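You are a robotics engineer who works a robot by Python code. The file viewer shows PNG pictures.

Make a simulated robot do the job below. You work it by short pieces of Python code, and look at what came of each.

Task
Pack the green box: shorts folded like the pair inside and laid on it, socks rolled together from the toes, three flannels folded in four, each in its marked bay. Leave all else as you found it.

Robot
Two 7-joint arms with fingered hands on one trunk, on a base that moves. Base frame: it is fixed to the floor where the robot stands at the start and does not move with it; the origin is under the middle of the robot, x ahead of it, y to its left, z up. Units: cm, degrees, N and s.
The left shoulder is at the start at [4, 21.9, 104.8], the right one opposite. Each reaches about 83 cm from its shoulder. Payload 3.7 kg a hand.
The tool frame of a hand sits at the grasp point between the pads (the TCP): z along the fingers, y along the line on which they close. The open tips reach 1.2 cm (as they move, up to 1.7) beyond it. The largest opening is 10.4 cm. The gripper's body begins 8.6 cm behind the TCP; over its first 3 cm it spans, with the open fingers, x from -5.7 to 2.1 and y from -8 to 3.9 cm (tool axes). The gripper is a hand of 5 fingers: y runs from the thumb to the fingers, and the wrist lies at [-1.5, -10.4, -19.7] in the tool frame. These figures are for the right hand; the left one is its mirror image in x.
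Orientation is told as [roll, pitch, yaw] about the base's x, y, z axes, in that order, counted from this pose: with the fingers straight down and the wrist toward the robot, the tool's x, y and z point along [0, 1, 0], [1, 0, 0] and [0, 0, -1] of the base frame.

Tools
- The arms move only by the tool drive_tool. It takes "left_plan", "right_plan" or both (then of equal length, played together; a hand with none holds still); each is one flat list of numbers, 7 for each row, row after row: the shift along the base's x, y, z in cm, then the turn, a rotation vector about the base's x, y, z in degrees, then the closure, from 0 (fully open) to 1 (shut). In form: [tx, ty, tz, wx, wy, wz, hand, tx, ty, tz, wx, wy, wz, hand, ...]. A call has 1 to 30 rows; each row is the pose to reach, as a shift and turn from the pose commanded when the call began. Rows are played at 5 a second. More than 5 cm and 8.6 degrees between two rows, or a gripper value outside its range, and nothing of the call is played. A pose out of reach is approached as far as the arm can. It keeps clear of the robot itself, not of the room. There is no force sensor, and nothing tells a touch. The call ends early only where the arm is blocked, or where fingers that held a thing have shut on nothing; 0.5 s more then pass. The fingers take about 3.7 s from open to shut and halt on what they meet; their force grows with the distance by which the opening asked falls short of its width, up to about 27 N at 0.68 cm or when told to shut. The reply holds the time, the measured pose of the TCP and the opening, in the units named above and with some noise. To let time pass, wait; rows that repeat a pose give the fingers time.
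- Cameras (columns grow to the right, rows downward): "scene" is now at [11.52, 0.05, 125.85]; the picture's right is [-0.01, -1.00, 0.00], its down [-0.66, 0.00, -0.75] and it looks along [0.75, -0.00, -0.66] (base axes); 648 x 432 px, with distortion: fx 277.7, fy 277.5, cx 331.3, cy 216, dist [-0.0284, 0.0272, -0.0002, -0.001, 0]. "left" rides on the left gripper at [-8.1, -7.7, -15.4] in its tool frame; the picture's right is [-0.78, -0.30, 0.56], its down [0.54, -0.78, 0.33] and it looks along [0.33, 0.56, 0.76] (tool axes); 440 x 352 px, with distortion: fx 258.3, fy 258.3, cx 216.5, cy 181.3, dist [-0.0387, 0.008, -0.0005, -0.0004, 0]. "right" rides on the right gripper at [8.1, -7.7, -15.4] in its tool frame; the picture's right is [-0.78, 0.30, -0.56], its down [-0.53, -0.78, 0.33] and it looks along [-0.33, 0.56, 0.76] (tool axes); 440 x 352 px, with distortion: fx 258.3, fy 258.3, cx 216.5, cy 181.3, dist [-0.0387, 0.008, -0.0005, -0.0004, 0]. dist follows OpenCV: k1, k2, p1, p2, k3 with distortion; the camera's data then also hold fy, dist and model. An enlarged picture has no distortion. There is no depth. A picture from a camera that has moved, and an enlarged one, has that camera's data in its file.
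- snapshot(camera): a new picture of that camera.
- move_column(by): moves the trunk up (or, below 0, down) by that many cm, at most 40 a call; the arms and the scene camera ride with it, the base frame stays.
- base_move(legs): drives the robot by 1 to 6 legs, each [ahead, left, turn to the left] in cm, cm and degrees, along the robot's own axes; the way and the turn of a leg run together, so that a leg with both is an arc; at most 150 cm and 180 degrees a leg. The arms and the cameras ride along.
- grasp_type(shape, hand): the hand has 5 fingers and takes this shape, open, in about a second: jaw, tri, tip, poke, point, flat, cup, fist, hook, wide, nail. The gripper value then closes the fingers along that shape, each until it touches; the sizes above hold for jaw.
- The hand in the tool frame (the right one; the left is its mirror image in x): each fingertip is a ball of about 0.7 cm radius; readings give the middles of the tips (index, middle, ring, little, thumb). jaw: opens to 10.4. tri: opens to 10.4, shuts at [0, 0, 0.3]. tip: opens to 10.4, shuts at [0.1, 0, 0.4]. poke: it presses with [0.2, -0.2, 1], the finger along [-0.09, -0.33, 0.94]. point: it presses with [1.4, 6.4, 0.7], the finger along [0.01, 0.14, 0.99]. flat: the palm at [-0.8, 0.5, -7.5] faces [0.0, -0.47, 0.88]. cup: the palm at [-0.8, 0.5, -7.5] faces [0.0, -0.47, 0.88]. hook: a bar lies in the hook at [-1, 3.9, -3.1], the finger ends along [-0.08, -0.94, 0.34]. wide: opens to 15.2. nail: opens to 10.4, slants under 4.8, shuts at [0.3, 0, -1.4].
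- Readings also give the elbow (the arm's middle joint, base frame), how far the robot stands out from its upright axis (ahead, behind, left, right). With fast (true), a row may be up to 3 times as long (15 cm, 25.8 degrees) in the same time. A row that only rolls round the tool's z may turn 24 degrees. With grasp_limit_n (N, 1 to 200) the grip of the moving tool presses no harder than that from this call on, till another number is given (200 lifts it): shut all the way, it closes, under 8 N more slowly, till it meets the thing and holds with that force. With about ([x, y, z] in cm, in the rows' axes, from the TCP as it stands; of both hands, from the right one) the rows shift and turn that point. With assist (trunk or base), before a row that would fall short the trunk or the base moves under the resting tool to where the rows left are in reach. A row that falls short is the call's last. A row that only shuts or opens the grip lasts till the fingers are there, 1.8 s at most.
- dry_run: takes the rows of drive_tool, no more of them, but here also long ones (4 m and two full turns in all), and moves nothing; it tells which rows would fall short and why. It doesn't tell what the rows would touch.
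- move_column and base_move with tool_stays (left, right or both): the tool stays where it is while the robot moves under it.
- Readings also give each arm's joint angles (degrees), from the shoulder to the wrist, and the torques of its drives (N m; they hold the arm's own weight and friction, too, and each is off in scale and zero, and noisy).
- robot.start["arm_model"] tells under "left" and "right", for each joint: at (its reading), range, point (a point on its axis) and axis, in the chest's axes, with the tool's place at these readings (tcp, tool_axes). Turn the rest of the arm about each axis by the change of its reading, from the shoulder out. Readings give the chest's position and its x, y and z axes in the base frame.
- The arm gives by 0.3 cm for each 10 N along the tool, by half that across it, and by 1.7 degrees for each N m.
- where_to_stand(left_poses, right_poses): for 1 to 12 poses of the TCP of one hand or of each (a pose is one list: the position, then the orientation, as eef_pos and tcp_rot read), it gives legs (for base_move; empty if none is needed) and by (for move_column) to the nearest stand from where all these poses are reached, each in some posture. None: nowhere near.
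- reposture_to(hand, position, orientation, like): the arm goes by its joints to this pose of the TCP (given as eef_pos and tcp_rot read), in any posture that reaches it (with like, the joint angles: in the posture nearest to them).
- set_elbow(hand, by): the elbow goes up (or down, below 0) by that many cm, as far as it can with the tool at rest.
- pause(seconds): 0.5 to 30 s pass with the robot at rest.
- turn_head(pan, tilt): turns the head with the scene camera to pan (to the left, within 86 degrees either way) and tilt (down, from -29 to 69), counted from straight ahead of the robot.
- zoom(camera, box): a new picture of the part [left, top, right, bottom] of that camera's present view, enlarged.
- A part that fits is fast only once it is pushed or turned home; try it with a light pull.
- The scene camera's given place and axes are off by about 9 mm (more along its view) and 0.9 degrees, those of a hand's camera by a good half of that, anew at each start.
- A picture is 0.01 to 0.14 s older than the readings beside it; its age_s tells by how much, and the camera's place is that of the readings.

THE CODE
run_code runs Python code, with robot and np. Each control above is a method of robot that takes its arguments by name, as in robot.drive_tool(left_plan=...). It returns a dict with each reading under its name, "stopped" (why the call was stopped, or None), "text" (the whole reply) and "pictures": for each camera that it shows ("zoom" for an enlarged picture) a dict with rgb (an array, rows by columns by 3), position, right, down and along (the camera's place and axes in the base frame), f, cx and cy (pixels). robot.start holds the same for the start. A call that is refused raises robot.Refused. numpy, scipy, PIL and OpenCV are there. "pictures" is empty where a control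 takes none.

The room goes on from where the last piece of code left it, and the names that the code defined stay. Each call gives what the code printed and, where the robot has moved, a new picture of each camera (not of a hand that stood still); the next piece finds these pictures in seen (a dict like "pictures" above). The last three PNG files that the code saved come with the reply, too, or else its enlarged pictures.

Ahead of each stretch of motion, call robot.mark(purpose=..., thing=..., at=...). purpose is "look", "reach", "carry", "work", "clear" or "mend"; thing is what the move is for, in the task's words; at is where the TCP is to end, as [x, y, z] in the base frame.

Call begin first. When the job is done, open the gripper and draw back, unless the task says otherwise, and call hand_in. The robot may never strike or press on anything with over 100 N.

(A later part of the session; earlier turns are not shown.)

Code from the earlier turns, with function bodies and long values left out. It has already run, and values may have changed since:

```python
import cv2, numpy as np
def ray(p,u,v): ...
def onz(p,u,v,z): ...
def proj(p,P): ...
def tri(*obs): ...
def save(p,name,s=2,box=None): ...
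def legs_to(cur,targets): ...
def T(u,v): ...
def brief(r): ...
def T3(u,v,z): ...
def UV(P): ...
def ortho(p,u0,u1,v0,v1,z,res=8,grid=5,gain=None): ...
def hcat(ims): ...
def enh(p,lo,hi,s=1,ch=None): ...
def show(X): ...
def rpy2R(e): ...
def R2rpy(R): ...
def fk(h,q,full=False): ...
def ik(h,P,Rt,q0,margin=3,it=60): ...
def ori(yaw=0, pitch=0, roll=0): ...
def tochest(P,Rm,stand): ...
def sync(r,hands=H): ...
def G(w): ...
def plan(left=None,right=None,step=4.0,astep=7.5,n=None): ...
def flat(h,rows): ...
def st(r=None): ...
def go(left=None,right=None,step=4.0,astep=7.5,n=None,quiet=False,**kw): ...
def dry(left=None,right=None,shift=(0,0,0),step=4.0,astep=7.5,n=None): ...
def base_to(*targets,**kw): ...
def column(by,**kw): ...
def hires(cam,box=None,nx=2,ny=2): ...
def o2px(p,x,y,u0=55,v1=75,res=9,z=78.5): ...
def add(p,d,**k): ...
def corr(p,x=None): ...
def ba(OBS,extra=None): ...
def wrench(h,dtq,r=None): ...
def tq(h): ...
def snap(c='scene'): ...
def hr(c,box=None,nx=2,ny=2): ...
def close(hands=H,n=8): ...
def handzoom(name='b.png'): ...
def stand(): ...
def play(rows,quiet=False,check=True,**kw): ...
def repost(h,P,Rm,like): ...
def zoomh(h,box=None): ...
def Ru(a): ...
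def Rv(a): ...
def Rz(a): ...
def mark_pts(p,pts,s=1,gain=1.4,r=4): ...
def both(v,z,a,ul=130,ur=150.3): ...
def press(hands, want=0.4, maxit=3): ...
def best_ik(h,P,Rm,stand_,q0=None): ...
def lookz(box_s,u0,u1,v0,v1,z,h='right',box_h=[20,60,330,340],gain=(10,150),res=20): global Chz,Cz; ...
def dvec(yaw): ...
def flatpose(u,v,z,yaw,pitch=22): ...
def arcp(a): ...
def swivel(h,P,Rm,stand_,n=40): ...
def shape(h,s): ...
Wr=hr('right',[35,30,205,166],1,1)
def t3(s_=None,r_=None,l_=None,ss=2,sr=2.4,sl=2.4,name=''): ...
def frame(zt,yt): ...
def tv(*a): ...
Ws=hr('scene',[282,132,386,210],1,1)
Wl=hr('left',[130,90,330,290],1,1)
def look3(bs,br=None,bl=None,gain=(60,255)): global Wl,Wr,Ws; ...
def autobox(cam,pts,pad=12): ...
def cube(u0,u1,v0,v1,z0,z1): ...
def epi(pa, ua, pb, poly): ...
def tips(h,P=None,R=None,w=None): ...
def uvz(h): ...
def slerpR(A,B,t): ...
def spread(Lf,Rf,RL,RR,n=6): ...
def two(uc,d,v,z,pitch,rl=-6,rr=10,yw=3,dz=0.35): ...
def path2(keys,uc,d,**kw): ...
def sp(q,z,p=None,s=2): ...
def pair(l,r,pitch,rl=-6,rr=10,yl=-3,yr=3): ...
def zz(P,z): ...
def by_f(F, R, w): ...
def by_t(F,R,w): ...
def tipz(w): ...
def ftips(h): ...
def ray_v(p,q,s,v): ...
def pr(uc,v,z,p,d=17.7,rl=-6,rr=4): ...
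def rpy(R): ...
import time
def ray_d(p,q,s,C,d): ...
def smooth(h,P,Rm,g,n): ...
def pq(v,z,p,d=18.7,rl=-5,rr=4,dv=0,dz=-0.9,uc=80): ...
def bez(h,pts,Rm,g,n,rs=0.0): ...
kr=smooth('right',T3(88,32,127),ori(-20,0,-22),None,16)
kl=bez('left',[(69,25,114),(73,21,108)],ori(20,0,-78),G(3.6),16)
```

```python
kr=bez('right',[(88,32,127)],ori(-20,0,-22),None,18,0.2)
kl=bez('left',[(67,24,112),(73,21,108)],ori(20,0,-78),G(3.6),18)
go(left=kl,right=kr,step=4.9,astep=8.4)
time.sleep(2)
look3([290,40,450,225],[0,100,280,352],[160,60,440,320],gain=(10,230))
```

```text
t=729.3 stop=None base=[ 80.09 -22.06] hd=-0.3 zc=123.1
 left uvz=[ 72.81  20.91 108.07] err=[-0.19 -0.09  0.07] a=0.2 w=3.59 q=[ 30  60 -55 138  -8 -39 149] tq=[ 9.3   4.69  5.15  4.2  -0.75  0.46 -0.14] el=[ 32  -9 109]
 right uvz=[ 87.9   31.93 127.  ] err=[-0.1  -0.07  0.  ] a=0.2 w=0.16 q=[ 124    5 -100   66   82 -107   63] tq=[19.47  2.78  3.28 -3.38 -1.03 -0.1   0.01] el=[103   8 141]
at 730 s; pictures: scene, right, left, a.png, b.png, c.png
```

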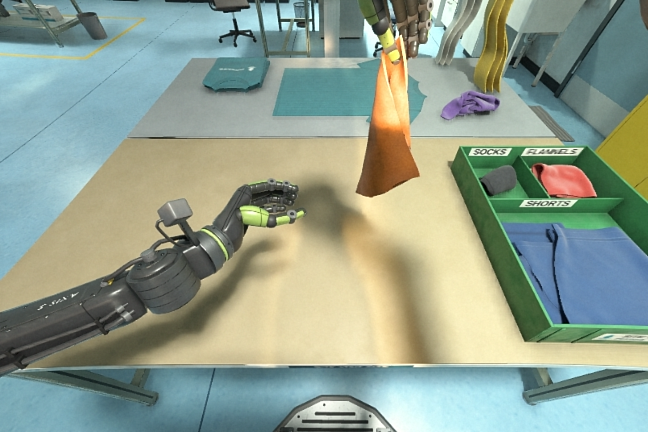

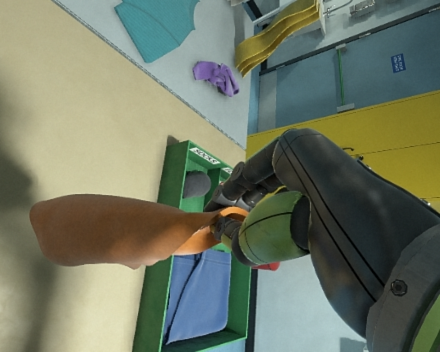

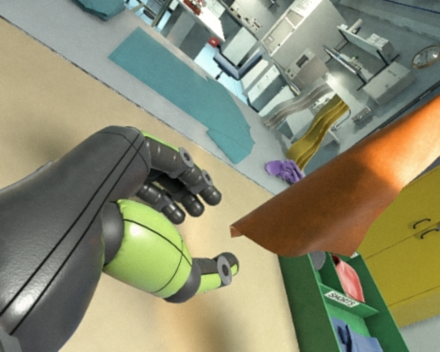

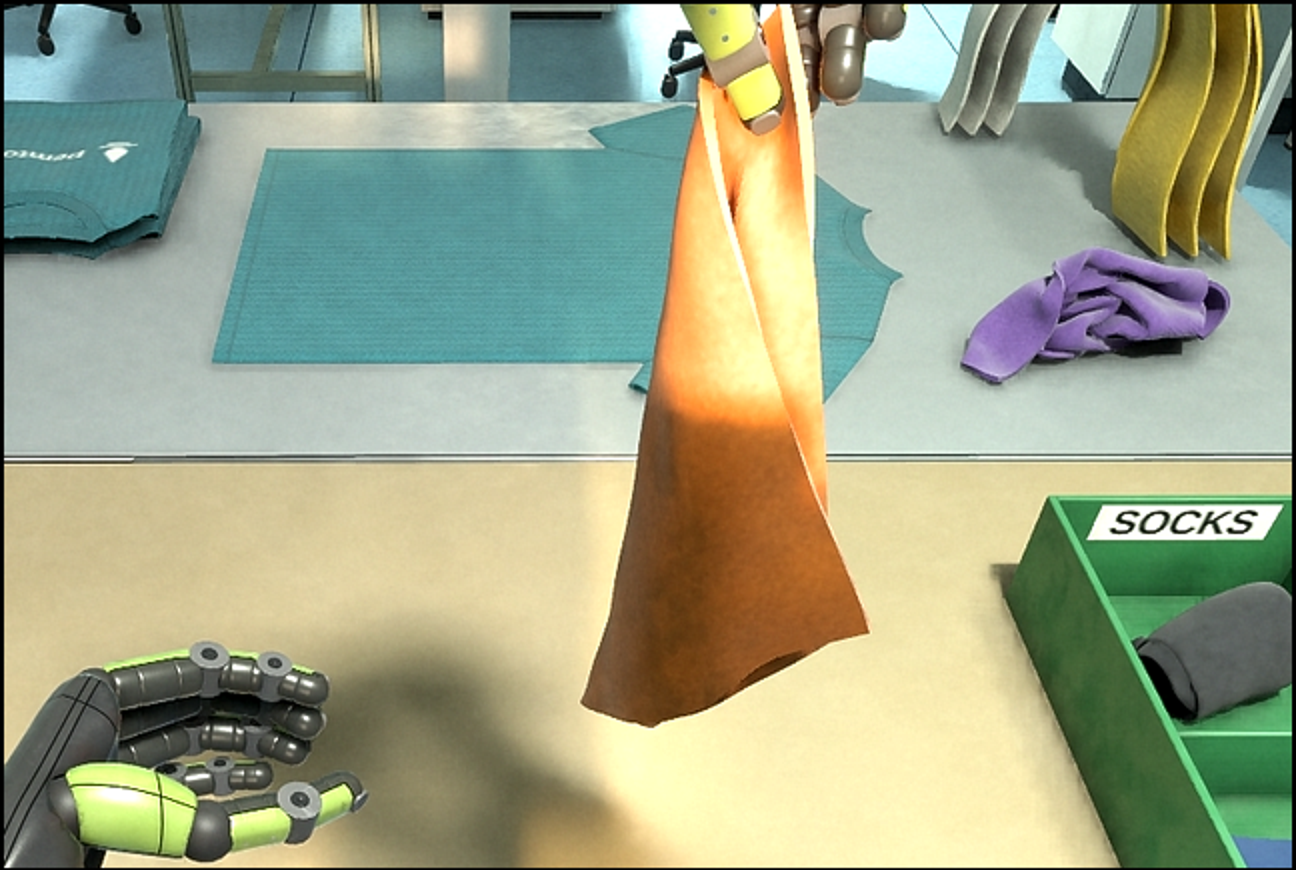

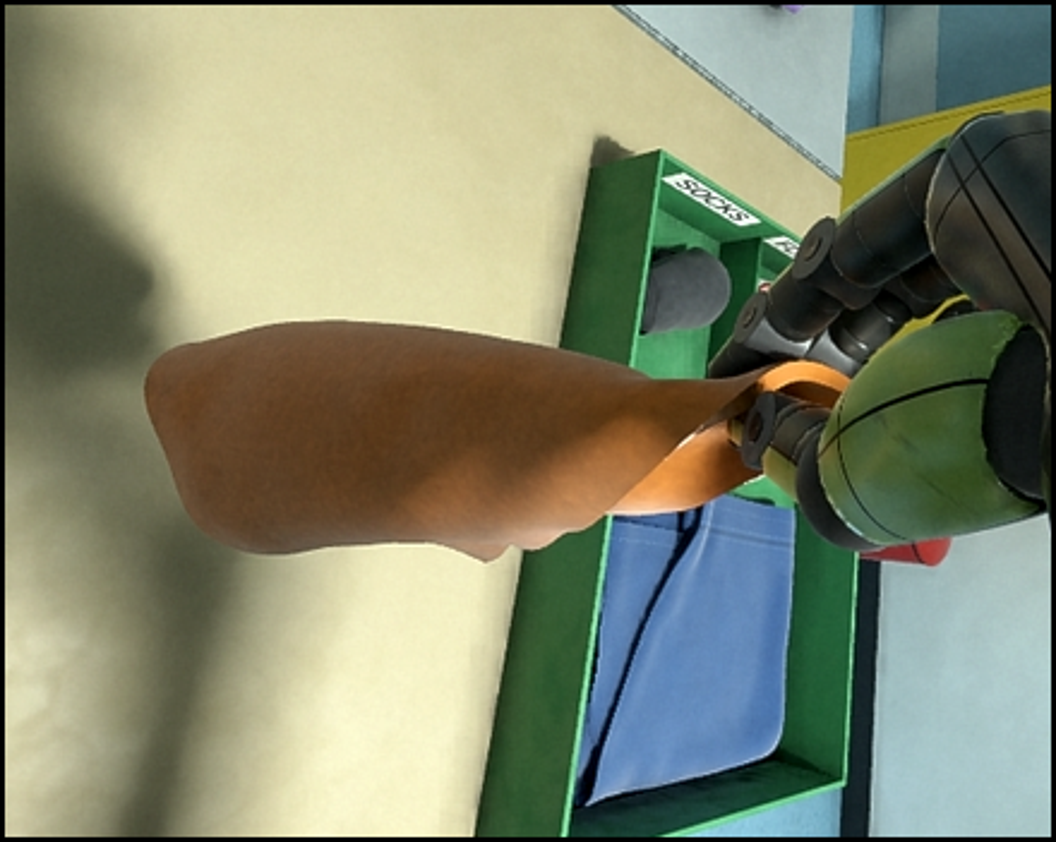

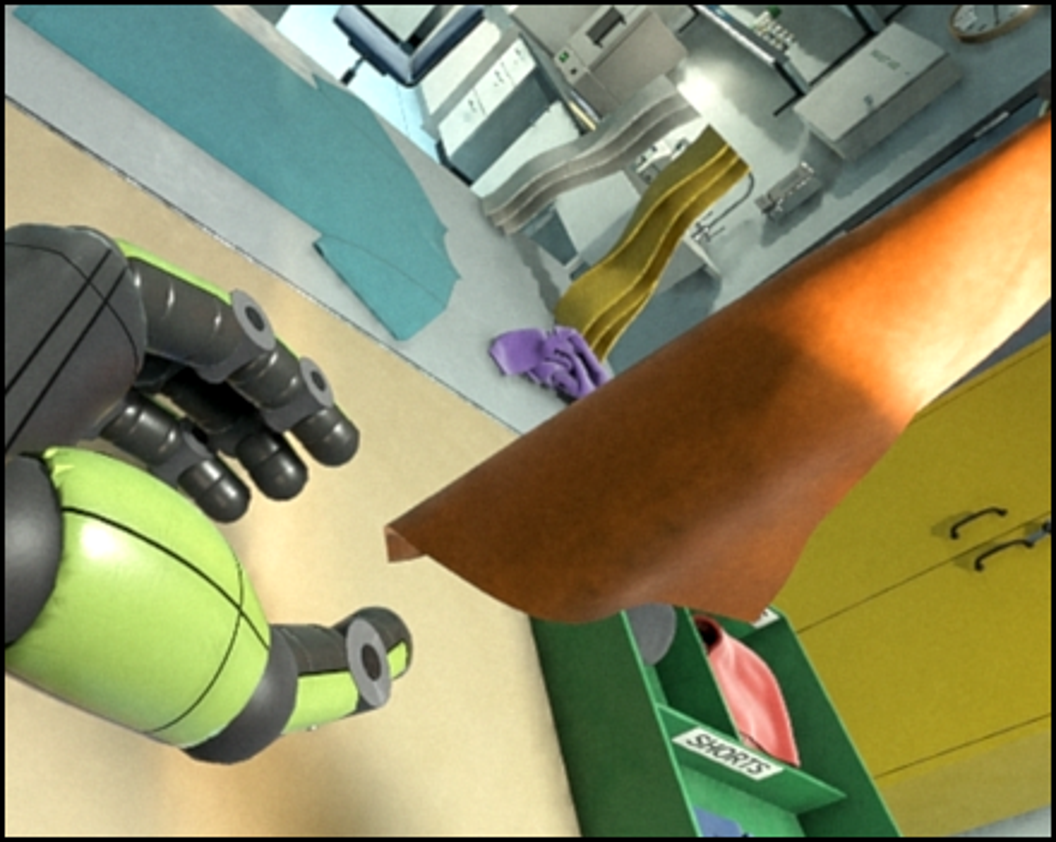

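```python
print(robot.start['arm_model']['right']['range'])
t3((868,632),(487,562),(755,622),name='Q2')
def ok(h,k,**kw):
    rows=plan(**{h:k},step=4,astep=7.5);N=len(rows[h]);idx=np.unique(np.round(np.linspace(0,N-1,min(N,30))).astype(int))
    t=robot.dry_run(**{h+'_plan':flat(h,[rows[h][i] for i in idx])})['text']
    return 'ok' if t.startswith('every') else t.split('\n')[0][20:150]
for P,y,p,r in [((86,32,125),-70,0,10),((86,32,125),-90,0,15),((86,32,125),-110,0,20),((86,32,125),-130,0,20),((80,32,125),-100,0,20),((80,32,125),-120,-10,20)]:
    print(P,y,p,r,ok('right',[(T3(*P),ori(y,p,r),None)]))
for P,y in [((82,25,106),50),((82,25,106),60),((82,25,106),75),((76,26,106),70),((76,26,106),85)]:
    print(P,y,ok('left',[(T3(*P),ori(y,0,-70),None)]))
```

```text
[[-66.0, 170.0], [-23.0, 147.0], [-147.0, 147.0], [2.0, 144.0], [-164.0, 164.0], [-115.0, 115.0], [-172.0, 172.0]]
Q2 [ 95.95  27.65 108.35] [0.11, 0.08, 0.14]
(86, 32, 125) -70 0 10 ok
(86, 32, 125) -90 0 15 ok
(86, 32, 125) -110 0 20 ok
(86, 32, 125) -130 0 20 l short: row 11, 12, 13, 14, 15, 16 (row 11: the arm would meet the robot's body; short by 0.1 cm and 3.0 degrees; no clear postur
(80, 32, 125) -100 0 20 ok
(80, 32, 125) -120 -10 20 l short: row 13, 14, 15 (row 13: the arm would meet the robot's body; short by 0.6 cm and 8.0 degrees; no clear posture reaches th
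(82, 25, 106) 50 ok
(82, 25, 106) 60 ok
(82, 25, 106) 75 ok
(76, 26, 106) 70 ok
(76, 26, 106) 85 ok
at 730 s; pictures: scene
```

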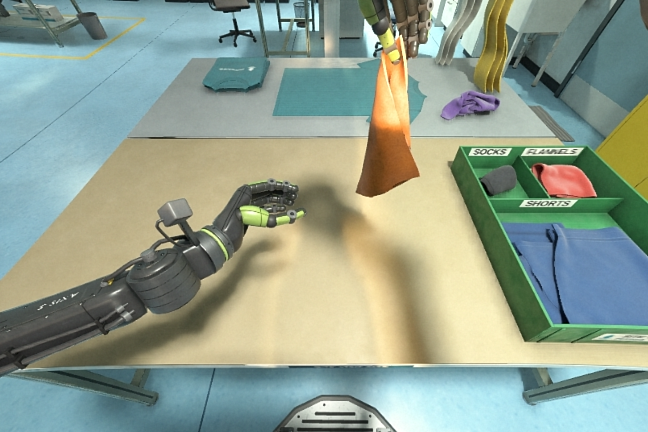

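```python
kr=bez('right',[(85,35,128)],ori(-103,0,12),None,22)
kl=bez('left',[(75,19.5,110.5)],ori(52,0,-72),G(3.6),22)
dry(left=kl,right=kr,step=4.9,astep=8.4)
```

```text
22 rows: left hand would fall short: row 10, 11, 12, 13, 14, 15, 16, 17, 18, 19, 20, 21, 22 (row 10: joint 4 at its end (1 is at the shoulder); short by 0.5 cm and 3.0 degrees; the last pose is in reach with the trunk moved by -20.0 cm; with assist the robot looks for a place from which the rows are in reach)
right hand would fall short: row 17, 18, 19, 20, 21, 22 (row 17: the arm would meet the robot's body; short by 0.2 cm and 5.0 degrees; no clear posture reaches the last pose from here; it does with the base 10.0 cm ahead and 0.0 to the left; it does with the tool turned by [10.0, 27.0, 6.0] degrees about the base axes; with assist the robot looks for a place from which the rows are in reach)
left fingertips at the last pose, as now bent (base frame): [[124.7, 5.8, 111.0], [124.3, 5.5, 109.4], [123.6, 4.9, 107.9], [122.3, 3.9, 106.8], [128.0, 2.0, 110.5]]
right fingertips at the last pose, as now bent (base frame): [[139.0, 18.0, 127.7], [138.6, 16.3, 127.4], [137.3, 15.1, 127.3], [137.0, 13.4, 128.3], [137.9, 17.5, 128.0]]
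at 730 s; pictures: scene
```

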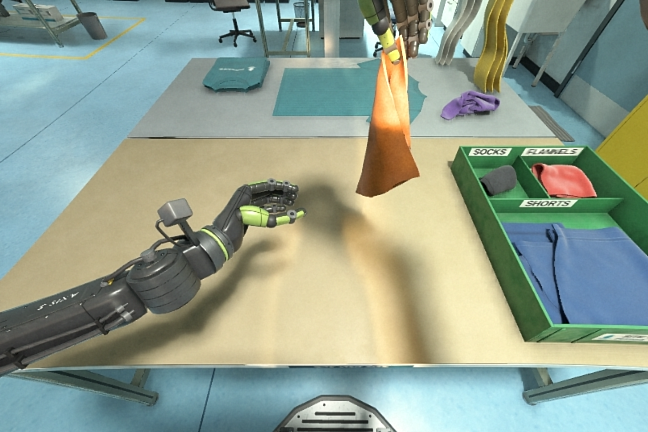

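```python
for P,y,p,r in [((86,34,126),-100,0,20),((88,36,126),-100,0,20),((88,37,126),-100,0,25),((90,38,125),-100,0,20),((90,38,124),-105,0,20),((88,36,124),-105,0,20),((88,36,126),-90,0,15)]:
    print(P,y,p,r,ok('right',bez('right',[P],ori(y,p,r),None,20)))
for P,y in [((78,23,107),50),((79,24,107),55),((80,25,107),60),((83,31,107),60),((85,31,107),65)]:
    print(P,y,ok('left',bez('left',[P],ori(y,0,-70),None,16)))
```

```text
(86, 34, 126) -100 0 20 ok
(88, 36, 126) -100 0 20 ok
(88, 37, 126) -100 0 25 ok
(90, 38, 125) -100 0 20 ok
(90, 38, 124) -105 0 20 ok
(88, 36, 124) -105 0 20 ok
(88, 36, 126) -90 0 15 ok
(78, 23, 107) 50 ok
(79, 24, 107) 55 ok
(80, 25, 107) 60 ok
(83, 31, 107) 60 ok
(85, 31, 107) 65 ok
at 730 s; pictures: scene
```

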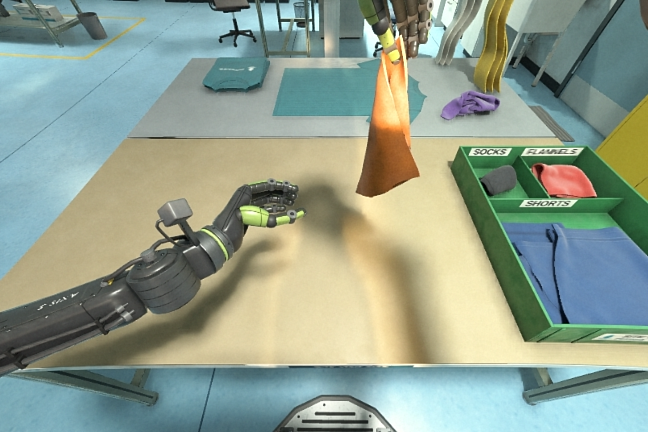

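```python
robot.mark(purpose='mend',thing='orange flannel',at=list(T3(84,31,109)))
kr=bez('right',[(88,37,126)],ori(-100,0,20),None,22)
kl=bez('left',[(78,23.5,108)],ori(46,0,-72),G(3.6),22)
go(left=kl,right=kr,step=4.9,astep=8.4)
time.sleep(2)
look3([290,40,450,225],[0,100,280,352],[160,60,440,320],gain=(10,230))
```

```text
t=734.4 stop=None base=[ 80.09 -22.06] hd=-0.3 zc=123.2
 left uvz=[ 77.89  23.45 108.03] err=[-0.11 -0.05  0.03] a=0.1 w=3.59 q=[ 34  26 -63 136 -24 -90 138] tq=[10.74 -0.63  4.03  4.14 -1.11  0.51 -0.13] el=[ 46  -1 100]
 right uvz=[ 87.97  36.93 126.03] err=[-0.03 -0.07  0.03] a=0.3 w=0.16 q=[ 122  -10 -115   38   92 -115  139] tq=[21.28  2.94  1.41 -4.48 -1.05 -0.37  0.03] el=[ 95   9 139]
at 737 s; pictures: scene, right, left, a.png, b.png, c.png
```

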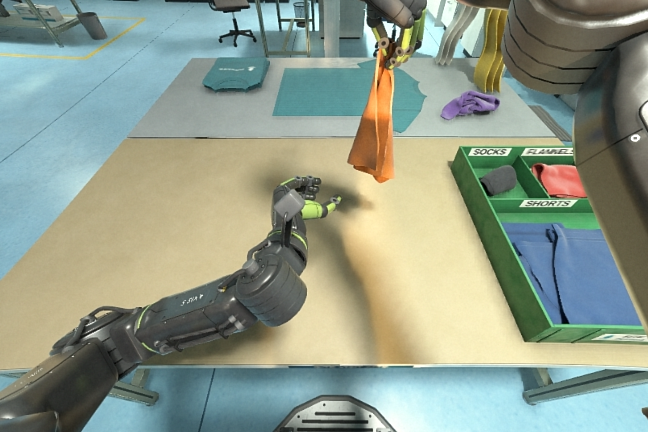

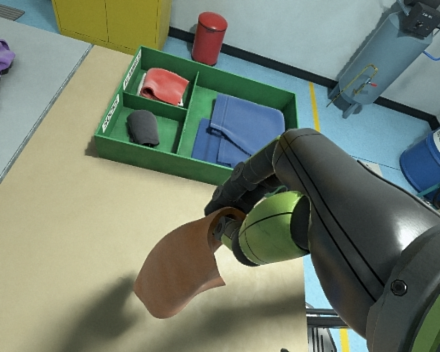

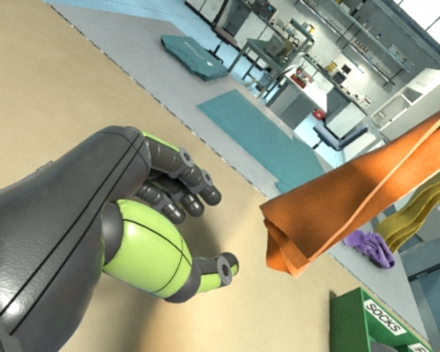

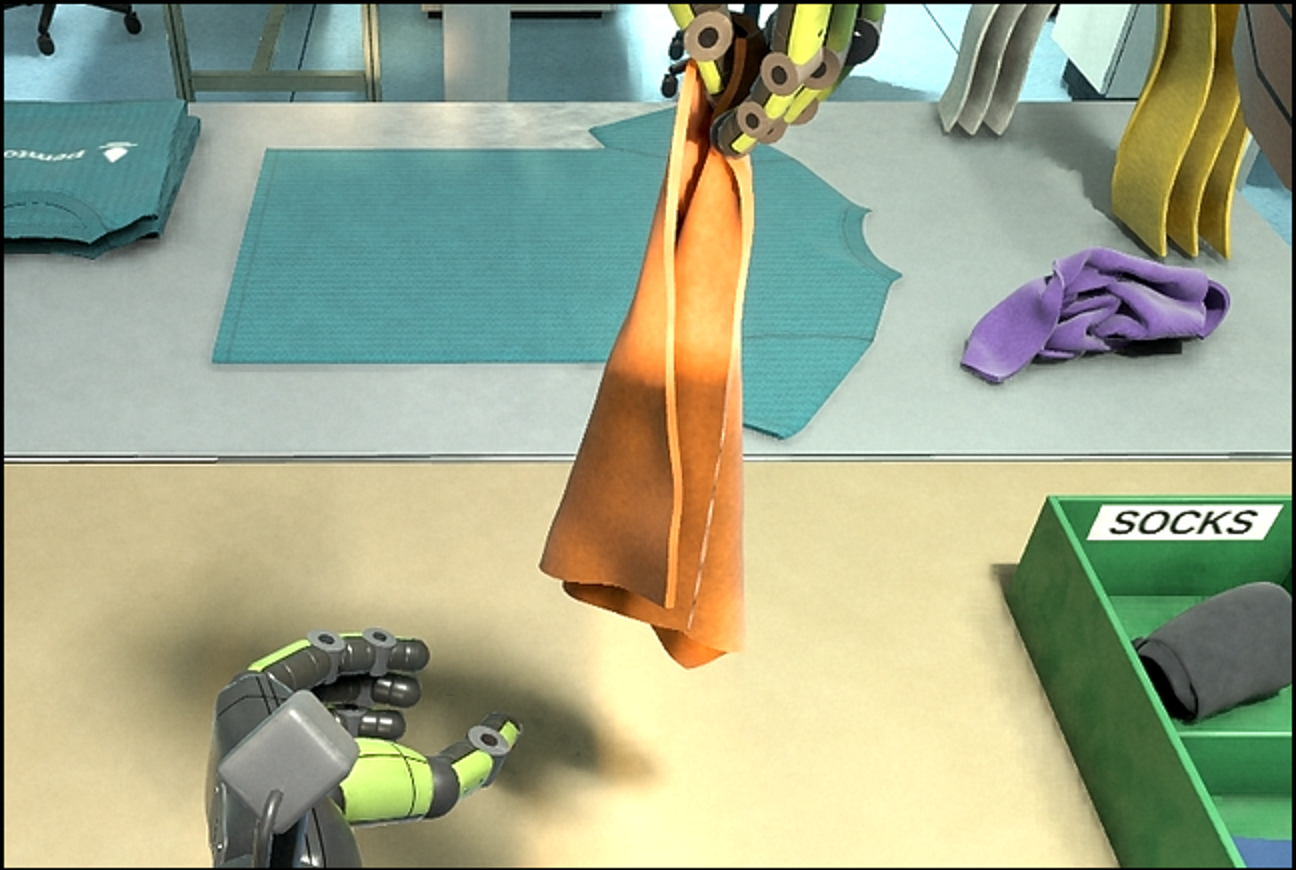

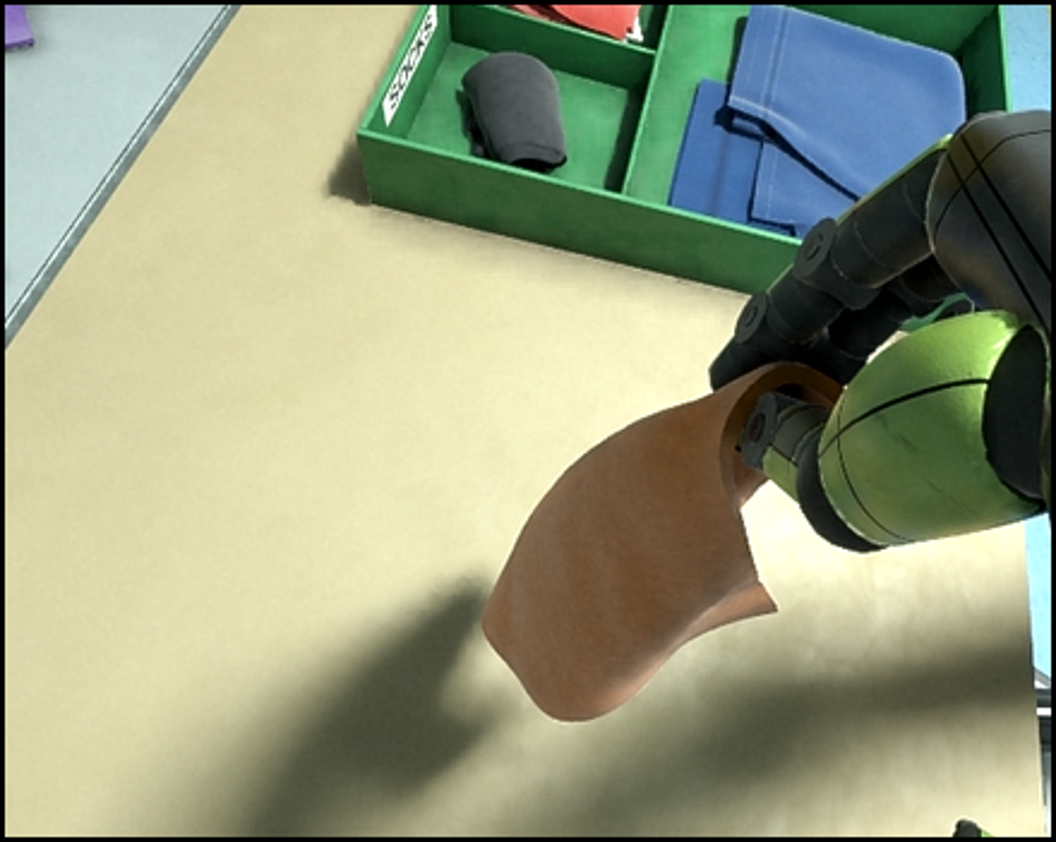

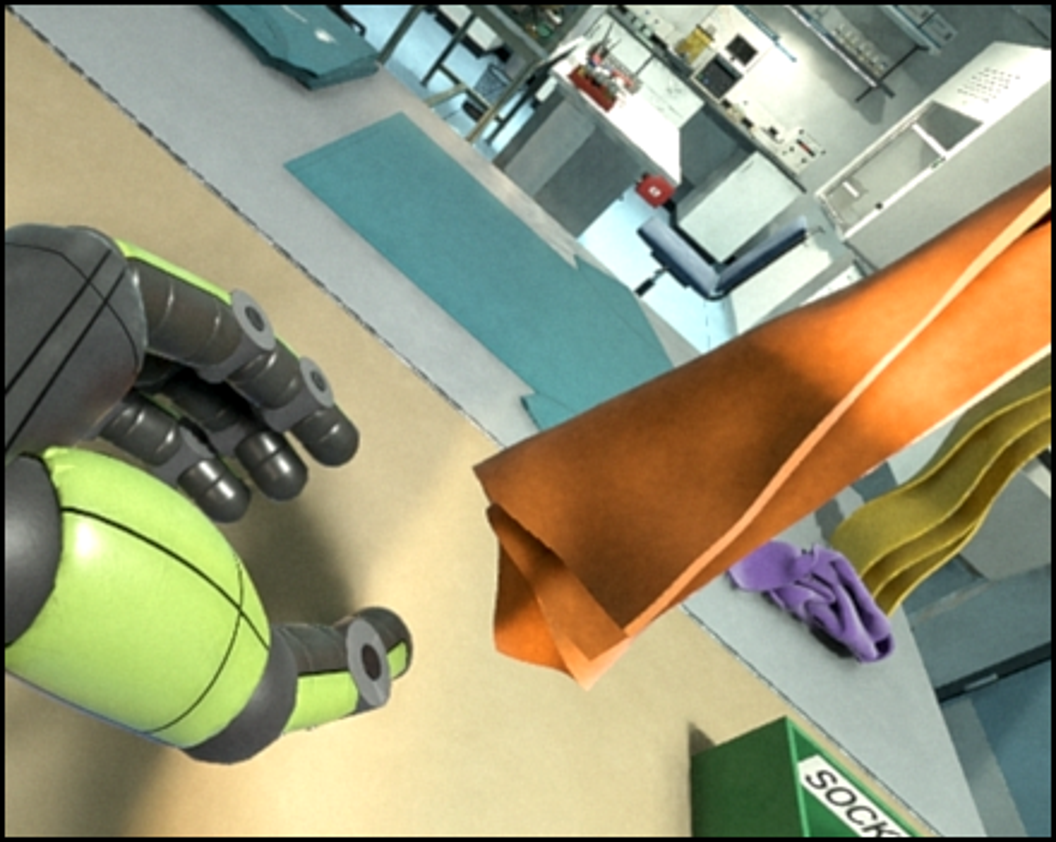

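```python
time.sleep(1)
look3([340,135,410,190],[125,220,245,325],[250,170,390,290],gain=(10,230))
```

```text
at 737 s; pictures: a.png, b.png, c.png
```

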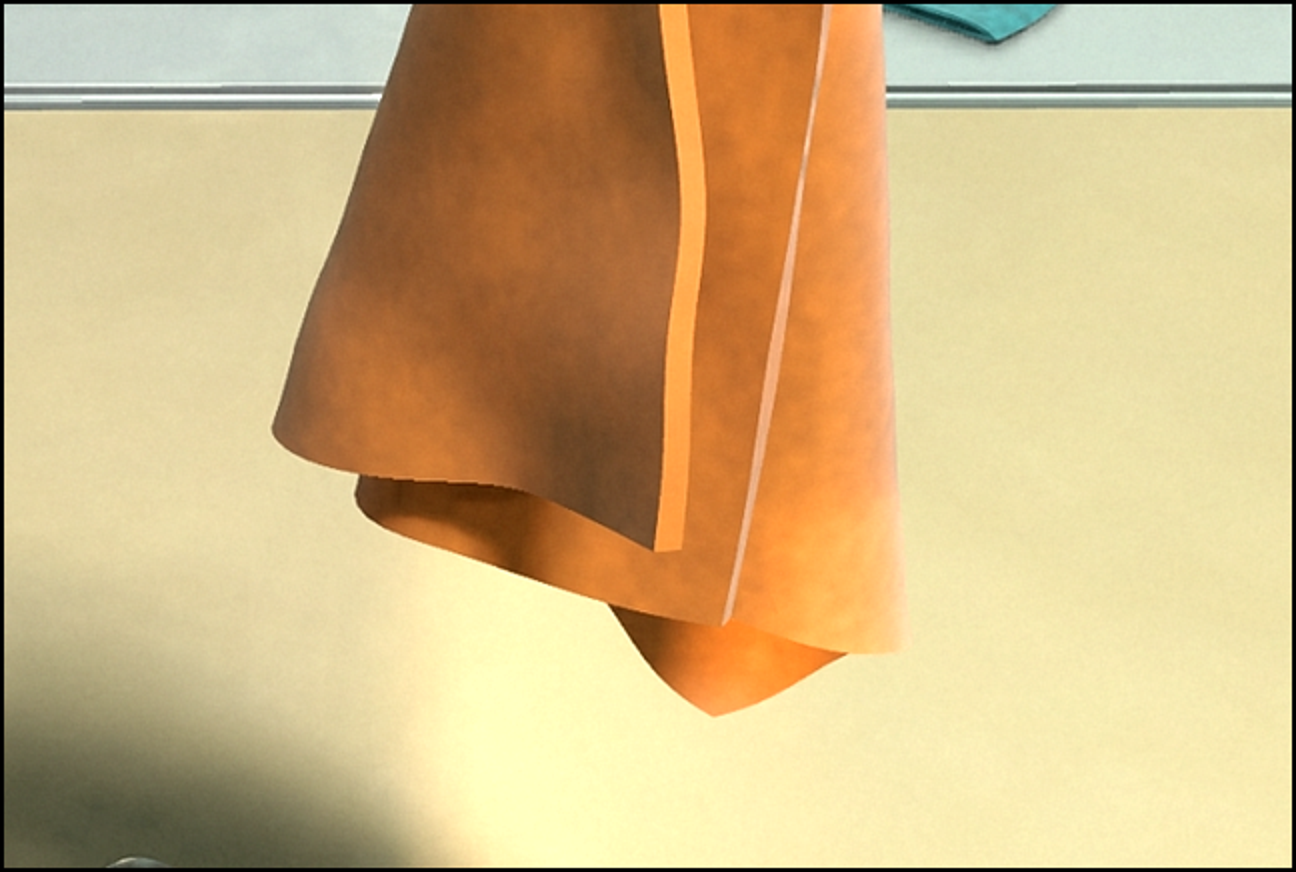

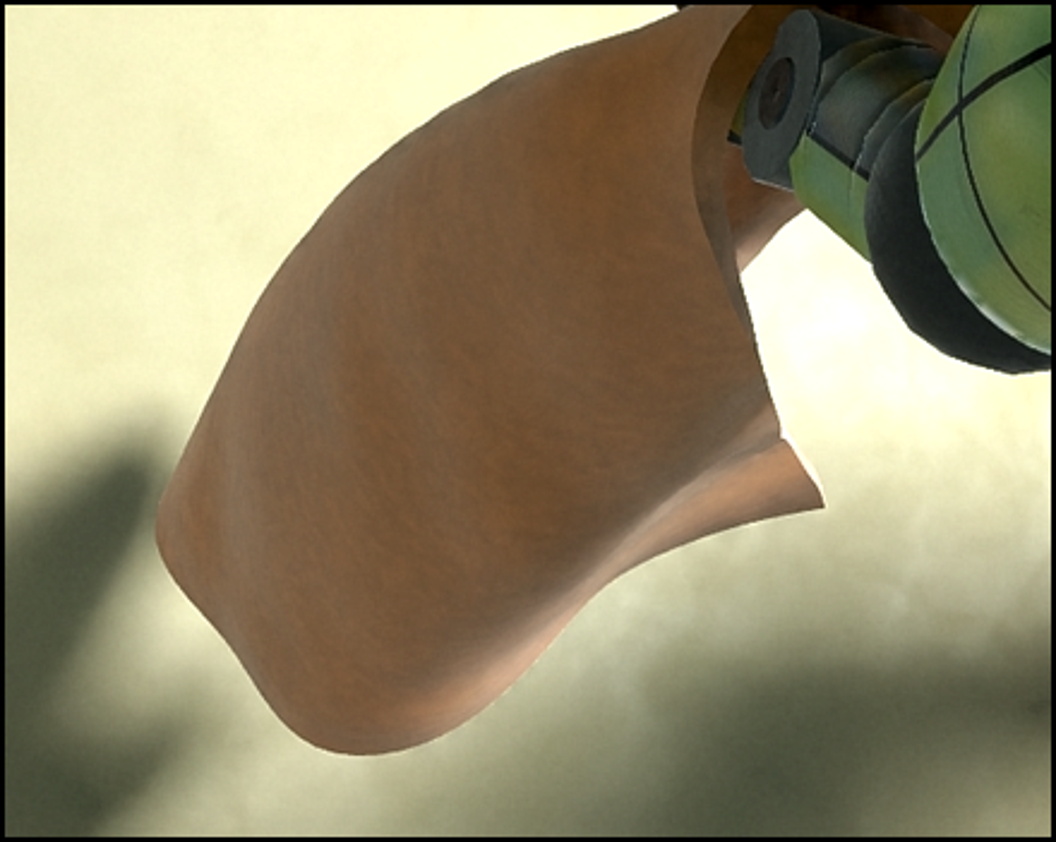

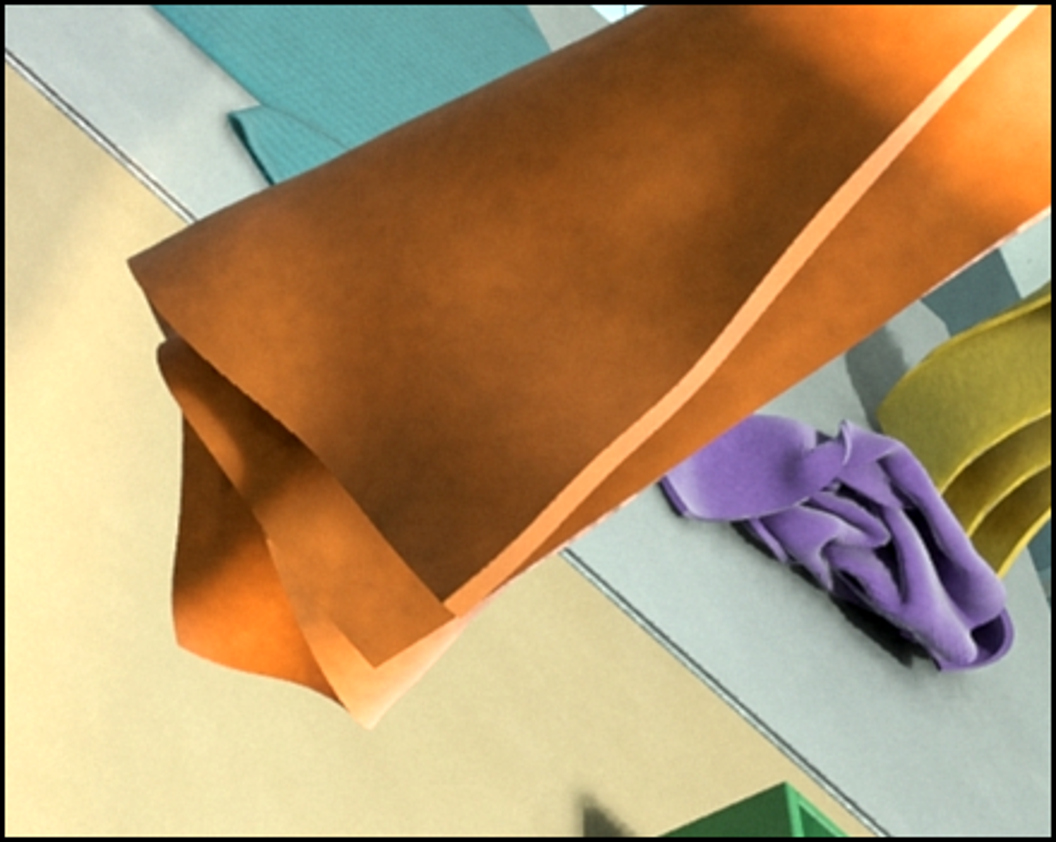

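```python
t3((668,551),(825,506),(449,610),name='Q2')
t3((726,625),None,(377,667),name='Q4')
t3((714,716),None,(179,644),name='Q3')
t3((900,651),None,(368,728),name='right lobe tip')
polyS=np.array([(668,551),(676,400),(683,300),(692,220),(688,130),(673,10)])
print('Q2 side edge')
for q in [(520,548),(600,468),(690,385),(770,285),(860,182)]:epi(Wl,np.array(q)/2.4,Ws,polyS/2)
print('Q2 bottom edge')
polyS=np.array([(655,551),(590,520),(520,489),(440,481),(360,474),(300,458),(273,430)])
for q in [(400,555),(350,495),(300,437),(230,380),(170,325)]:epi(Wl,np.array(q)/2.4,Ws,polyS/2)
print('Q4 side edge')
polyS=np.array([(726,625),(748,510),(770,390),(790,260),(808,150),(827,10)])
for q in [(450,620),(560,548),(660,478),(800,380)]:epi(Wl,np.array(q)/2.4,Ws,polyS/2)
print('Q4 bottom edge')
polyS=np.array([(722,626),(620,605),(520,575),(430,545),(380,522),(356,497)])
for q in [(330,622),(290,570),(240,495),(190,420)]:epi(Wl,np.array(q)/2.4,Ws,polyS/2)
```

```text
Q2 [ 87.9   30.41 107.13] [0.34, 0.12, 0.3]
Q4 [ 90.08  34.01 102.65] [0.04, 0.04]
Q3 [92.18 42.81 92.4 ] [0.07, 0.07]
right lobe tip [94.57 39.3  97.29] [0.07, 0.07]
Q2 side edge
[ 88.41  32.2  107.61] 0.0
[ 88.41  33.03 109.21] 0.0
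[ 88.43  33.79 110.95] 0.0
[ 88.13  34.55 112.74] 0.0
[ 87.39  33.54 114.74] 0.42
Q2 bottom edge
[ 87.92  33.06 105.43] 0.0
[ 87.23  34.51 104.74] 0.0
[ 86.28  35.63 104.25] 0.0
[ 85.07  36.98 103.3 ] 0.0
[ 83.82  38.21 102.55] 0.0
Q4 side edge
[ 90.12  34.19 104.36] 0.0
[ 90.24  34.63 106.75] 0.0
[ 90.29  35.04 108.84] 0.01
[ 90.37  35.63 111.58] 0.0
Q4 bottom edge
[ 89.61  35.33 101.69] 0.0
[ 88.42  35.64 101.76] 0.0
[ 86.81  36.2  101.92] 0.0
[ 85.3   37.14 101.83] 0.0
at 737 s; pictures: none, as the robot has not moved
```

```python
t3(None,(825,506),(449,610),name='Q2 r+l');t3((668,551),(825,506),None,name='Q2 s+r');t3((668,551),None,(449,610),name='Q2 s+l')
polyR=np.array([(825,506),(760,520),(690,545),(620,575),(570,625),(520,680),(450,733),(370,755)])
for q in [(400,555),(350,495),(300,437),(230,380)]:epi(Wl,np.array(q)/2.4,Wr,polyR/2.4)
for y in (60,66,72,78):
    print(y,ok('left',[by_t((89,29,109.3),ori(y,0,-72),2.6),by_t((88.3,33.8,109),ori(y,0,-72),2.4)]))
```

```text
Q2 r+l [ 87.74  30.33 107.04] [0.14, 0.14]
Q2 s+r [ 88.    30.34 107.36] [0.18, 0.18]
Q2 s+l [ 88.5   31.86 106.06] [0.03, 0.03]
[ 87.26  31.87 106.19] 0.0
[ 86.57  33.17 105.59] 0.0
[ 85.65  34.19 105.15] 0.0
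[ 84.37  35.08 104.51] 0.0
60 ok
66 ok
72 ok
78 ok
at 737 s; pictures: scene
```

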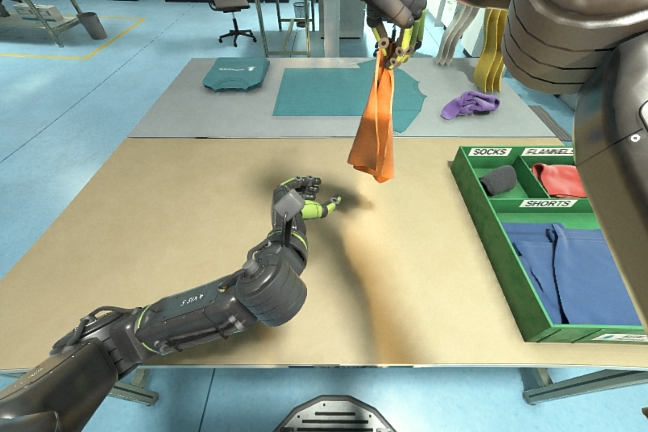

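```python
RLg=ori(70,0,-70)
go(left=[by_t((85.5,25.5,109.6),ori(60,0,-71),3.0),by_t((89.0,29.3,109.3),RLg,2.5)],step=2,astep=4)
print(ftips('left'))
look3([335,135,415,200],[125,220,265,352],[170,150,330,290],gain=(10,230))
```

```text
t=739.1 stop=None base=[ 80.09 -22.06] hd=-0.3 zc=123.1
 left uvz=[ 87.03  29.72 109.4 ] err=[ 0.04 -0.05  0.01] a=0.2 w=2.65 q=[  49   -6  -69  101  -34 -112  145] tq=[14.28 -5.24  4.32  4.19 -1.15  0.3  -0.15] el=[ 63   6 103]
 right uvz=[ 88.13  36.96 126.04] err=[ 0.13 -0.04  0.04] a=0.2 w=0.16 q=[ 122  -10 -114   38   92 -115  139] tq=[21.12  3.78  1.87 -3.92 -0.85 -0.3   0.04] el=[ 95   9 139]
[[ 85.51  30.94 109.84]
 [ 85.16  30.36 108.23]
 [ 84.8   29.52 106.9 ]
 [ 84.09  28.03 105.73]
 [ 89.01  29.35 109.32]]
at 741 s; pictures: scene, left, a.png, b.png, c.png
```

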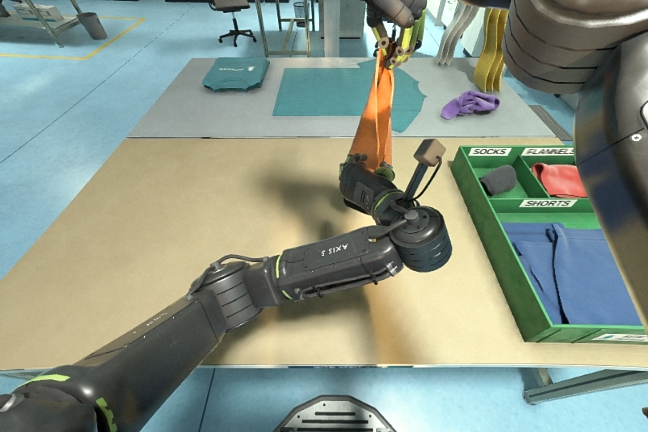

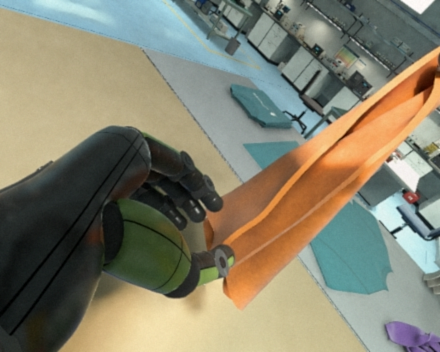

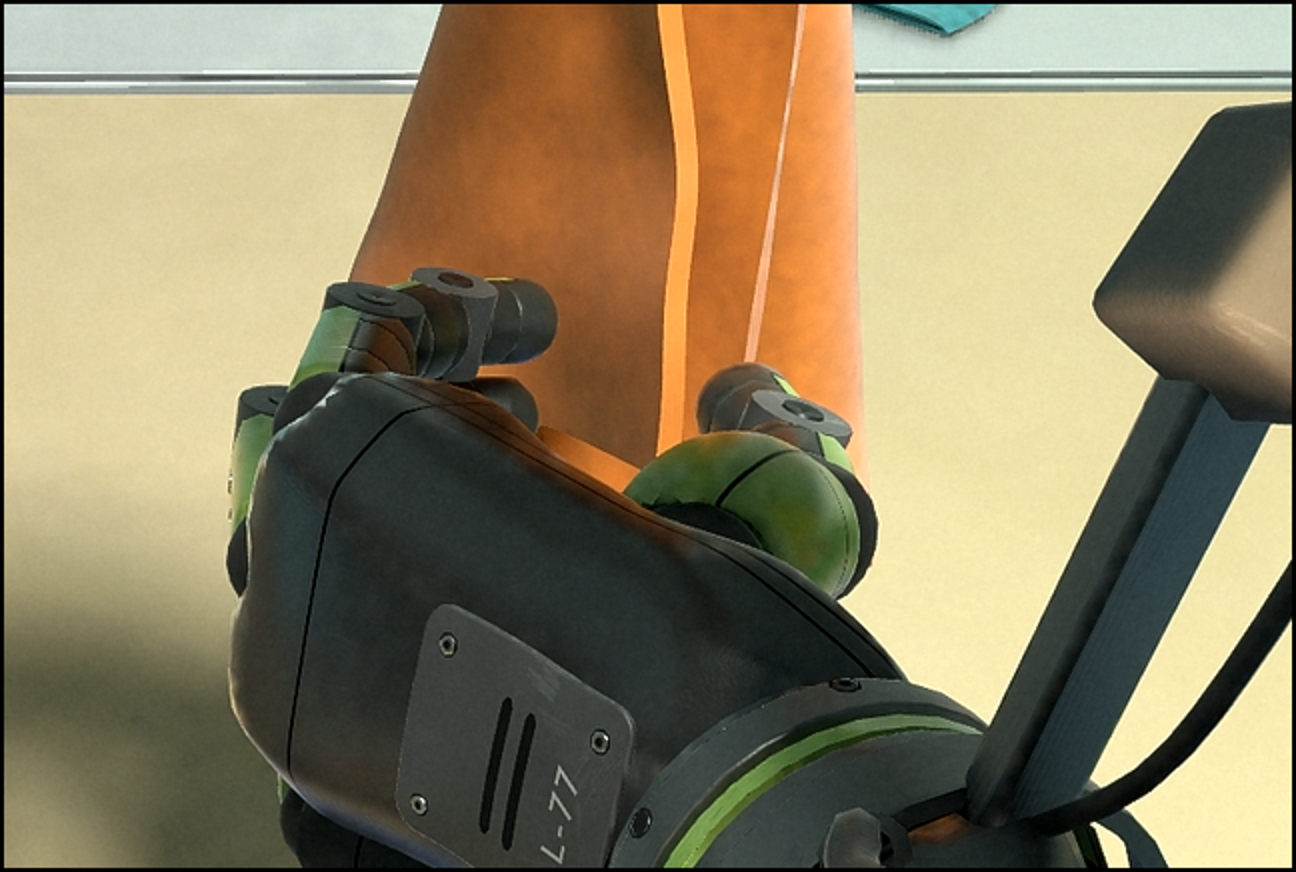

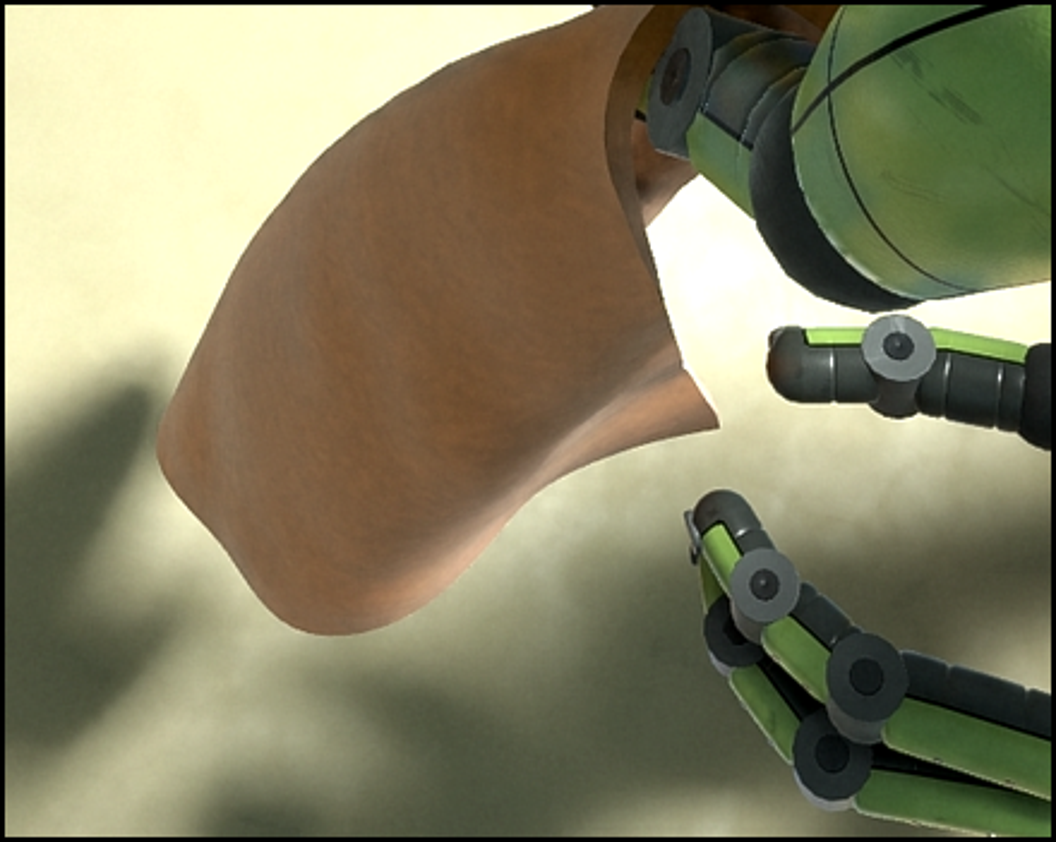

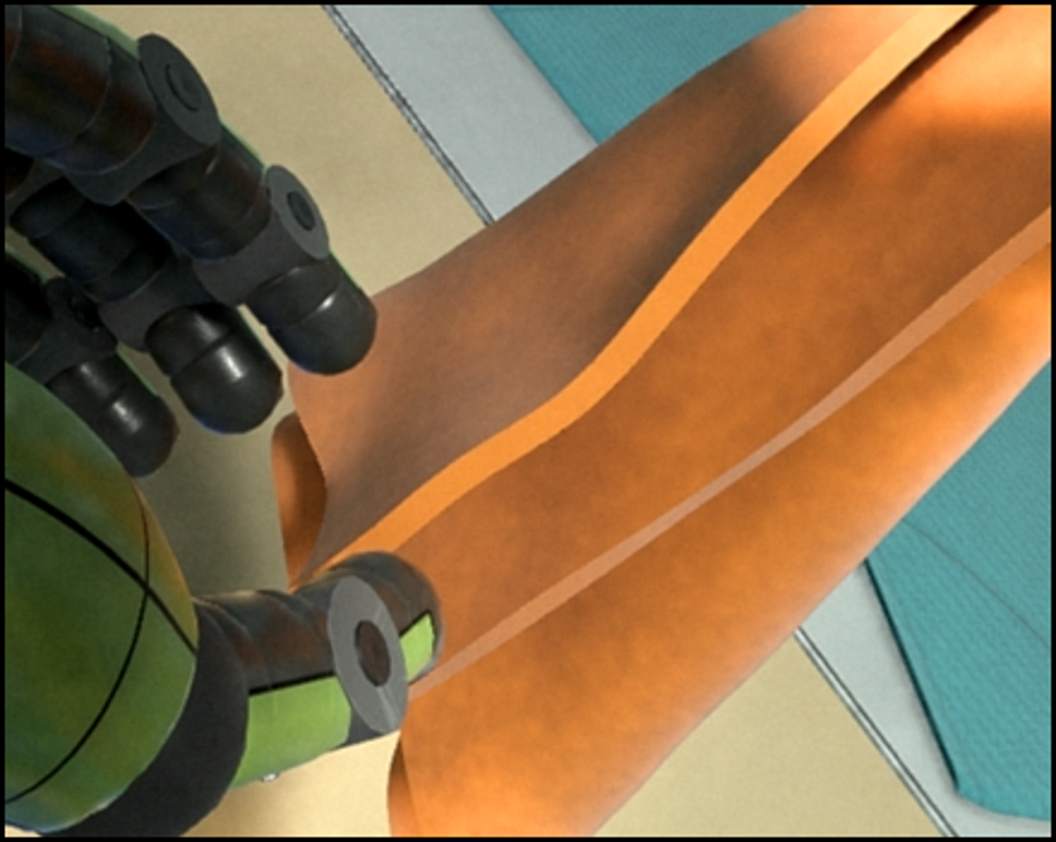

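```python
print(sp((803,365),109.32,Wr,2.4),sp((722,517),109.84,Wr,2.4),sp((718,428),107.05,Wr,2.4),sp((683,368),110.6,Wr,2.4))
go(left=[by_t((88.95,31.4,109.0),RLg,2.3),by_t((88.35,33.1,108.6),RLg,2.0)],step=0.9)
print(ftips('left'))
look3([335,135,415,200],[125,220,265,352],[170,150,330,290],gain=(10,230))
```

```text
[89.08 29.05] [85.61 30.73] [87.86 30.22] [88.21 32.13]
t=744.1 stop=None base=[ 80.09 -22.06] hd=-0.3 zc=123.2
 left uvz=[ 86.48  33.45 108.75] err=[-0.1  -0.04  0.06] a=0.1 w=2.15 q=[  56   -3  -73   95  -24 -109  153] tq=[15.58 -3.88  5.1   3.83 -1.11  0.15 -0.16] el=[ 62   8 106]
 right uvz=[ 88.04  36.96 126.04] err=[ 0.04 -0.04  0.04] a=0.3 w=0.16 q=[ 122  -10 -114   38   92 -115  139] tq=[20.98  3.55  1.71 -4.08 -0.9  -0.34  0.03] el=[ 95   9 139]
[[ 85.27  34.37 109.18]
 [ 84.85  33.94 107.66]
 [ 84.85  33.1  106.21]
 [ 84.13  31.59 105.07]
 [ 87.87  33.16 108.66]]
at 746 s; pictures: scene, left, a.png, b.png, c.png
```

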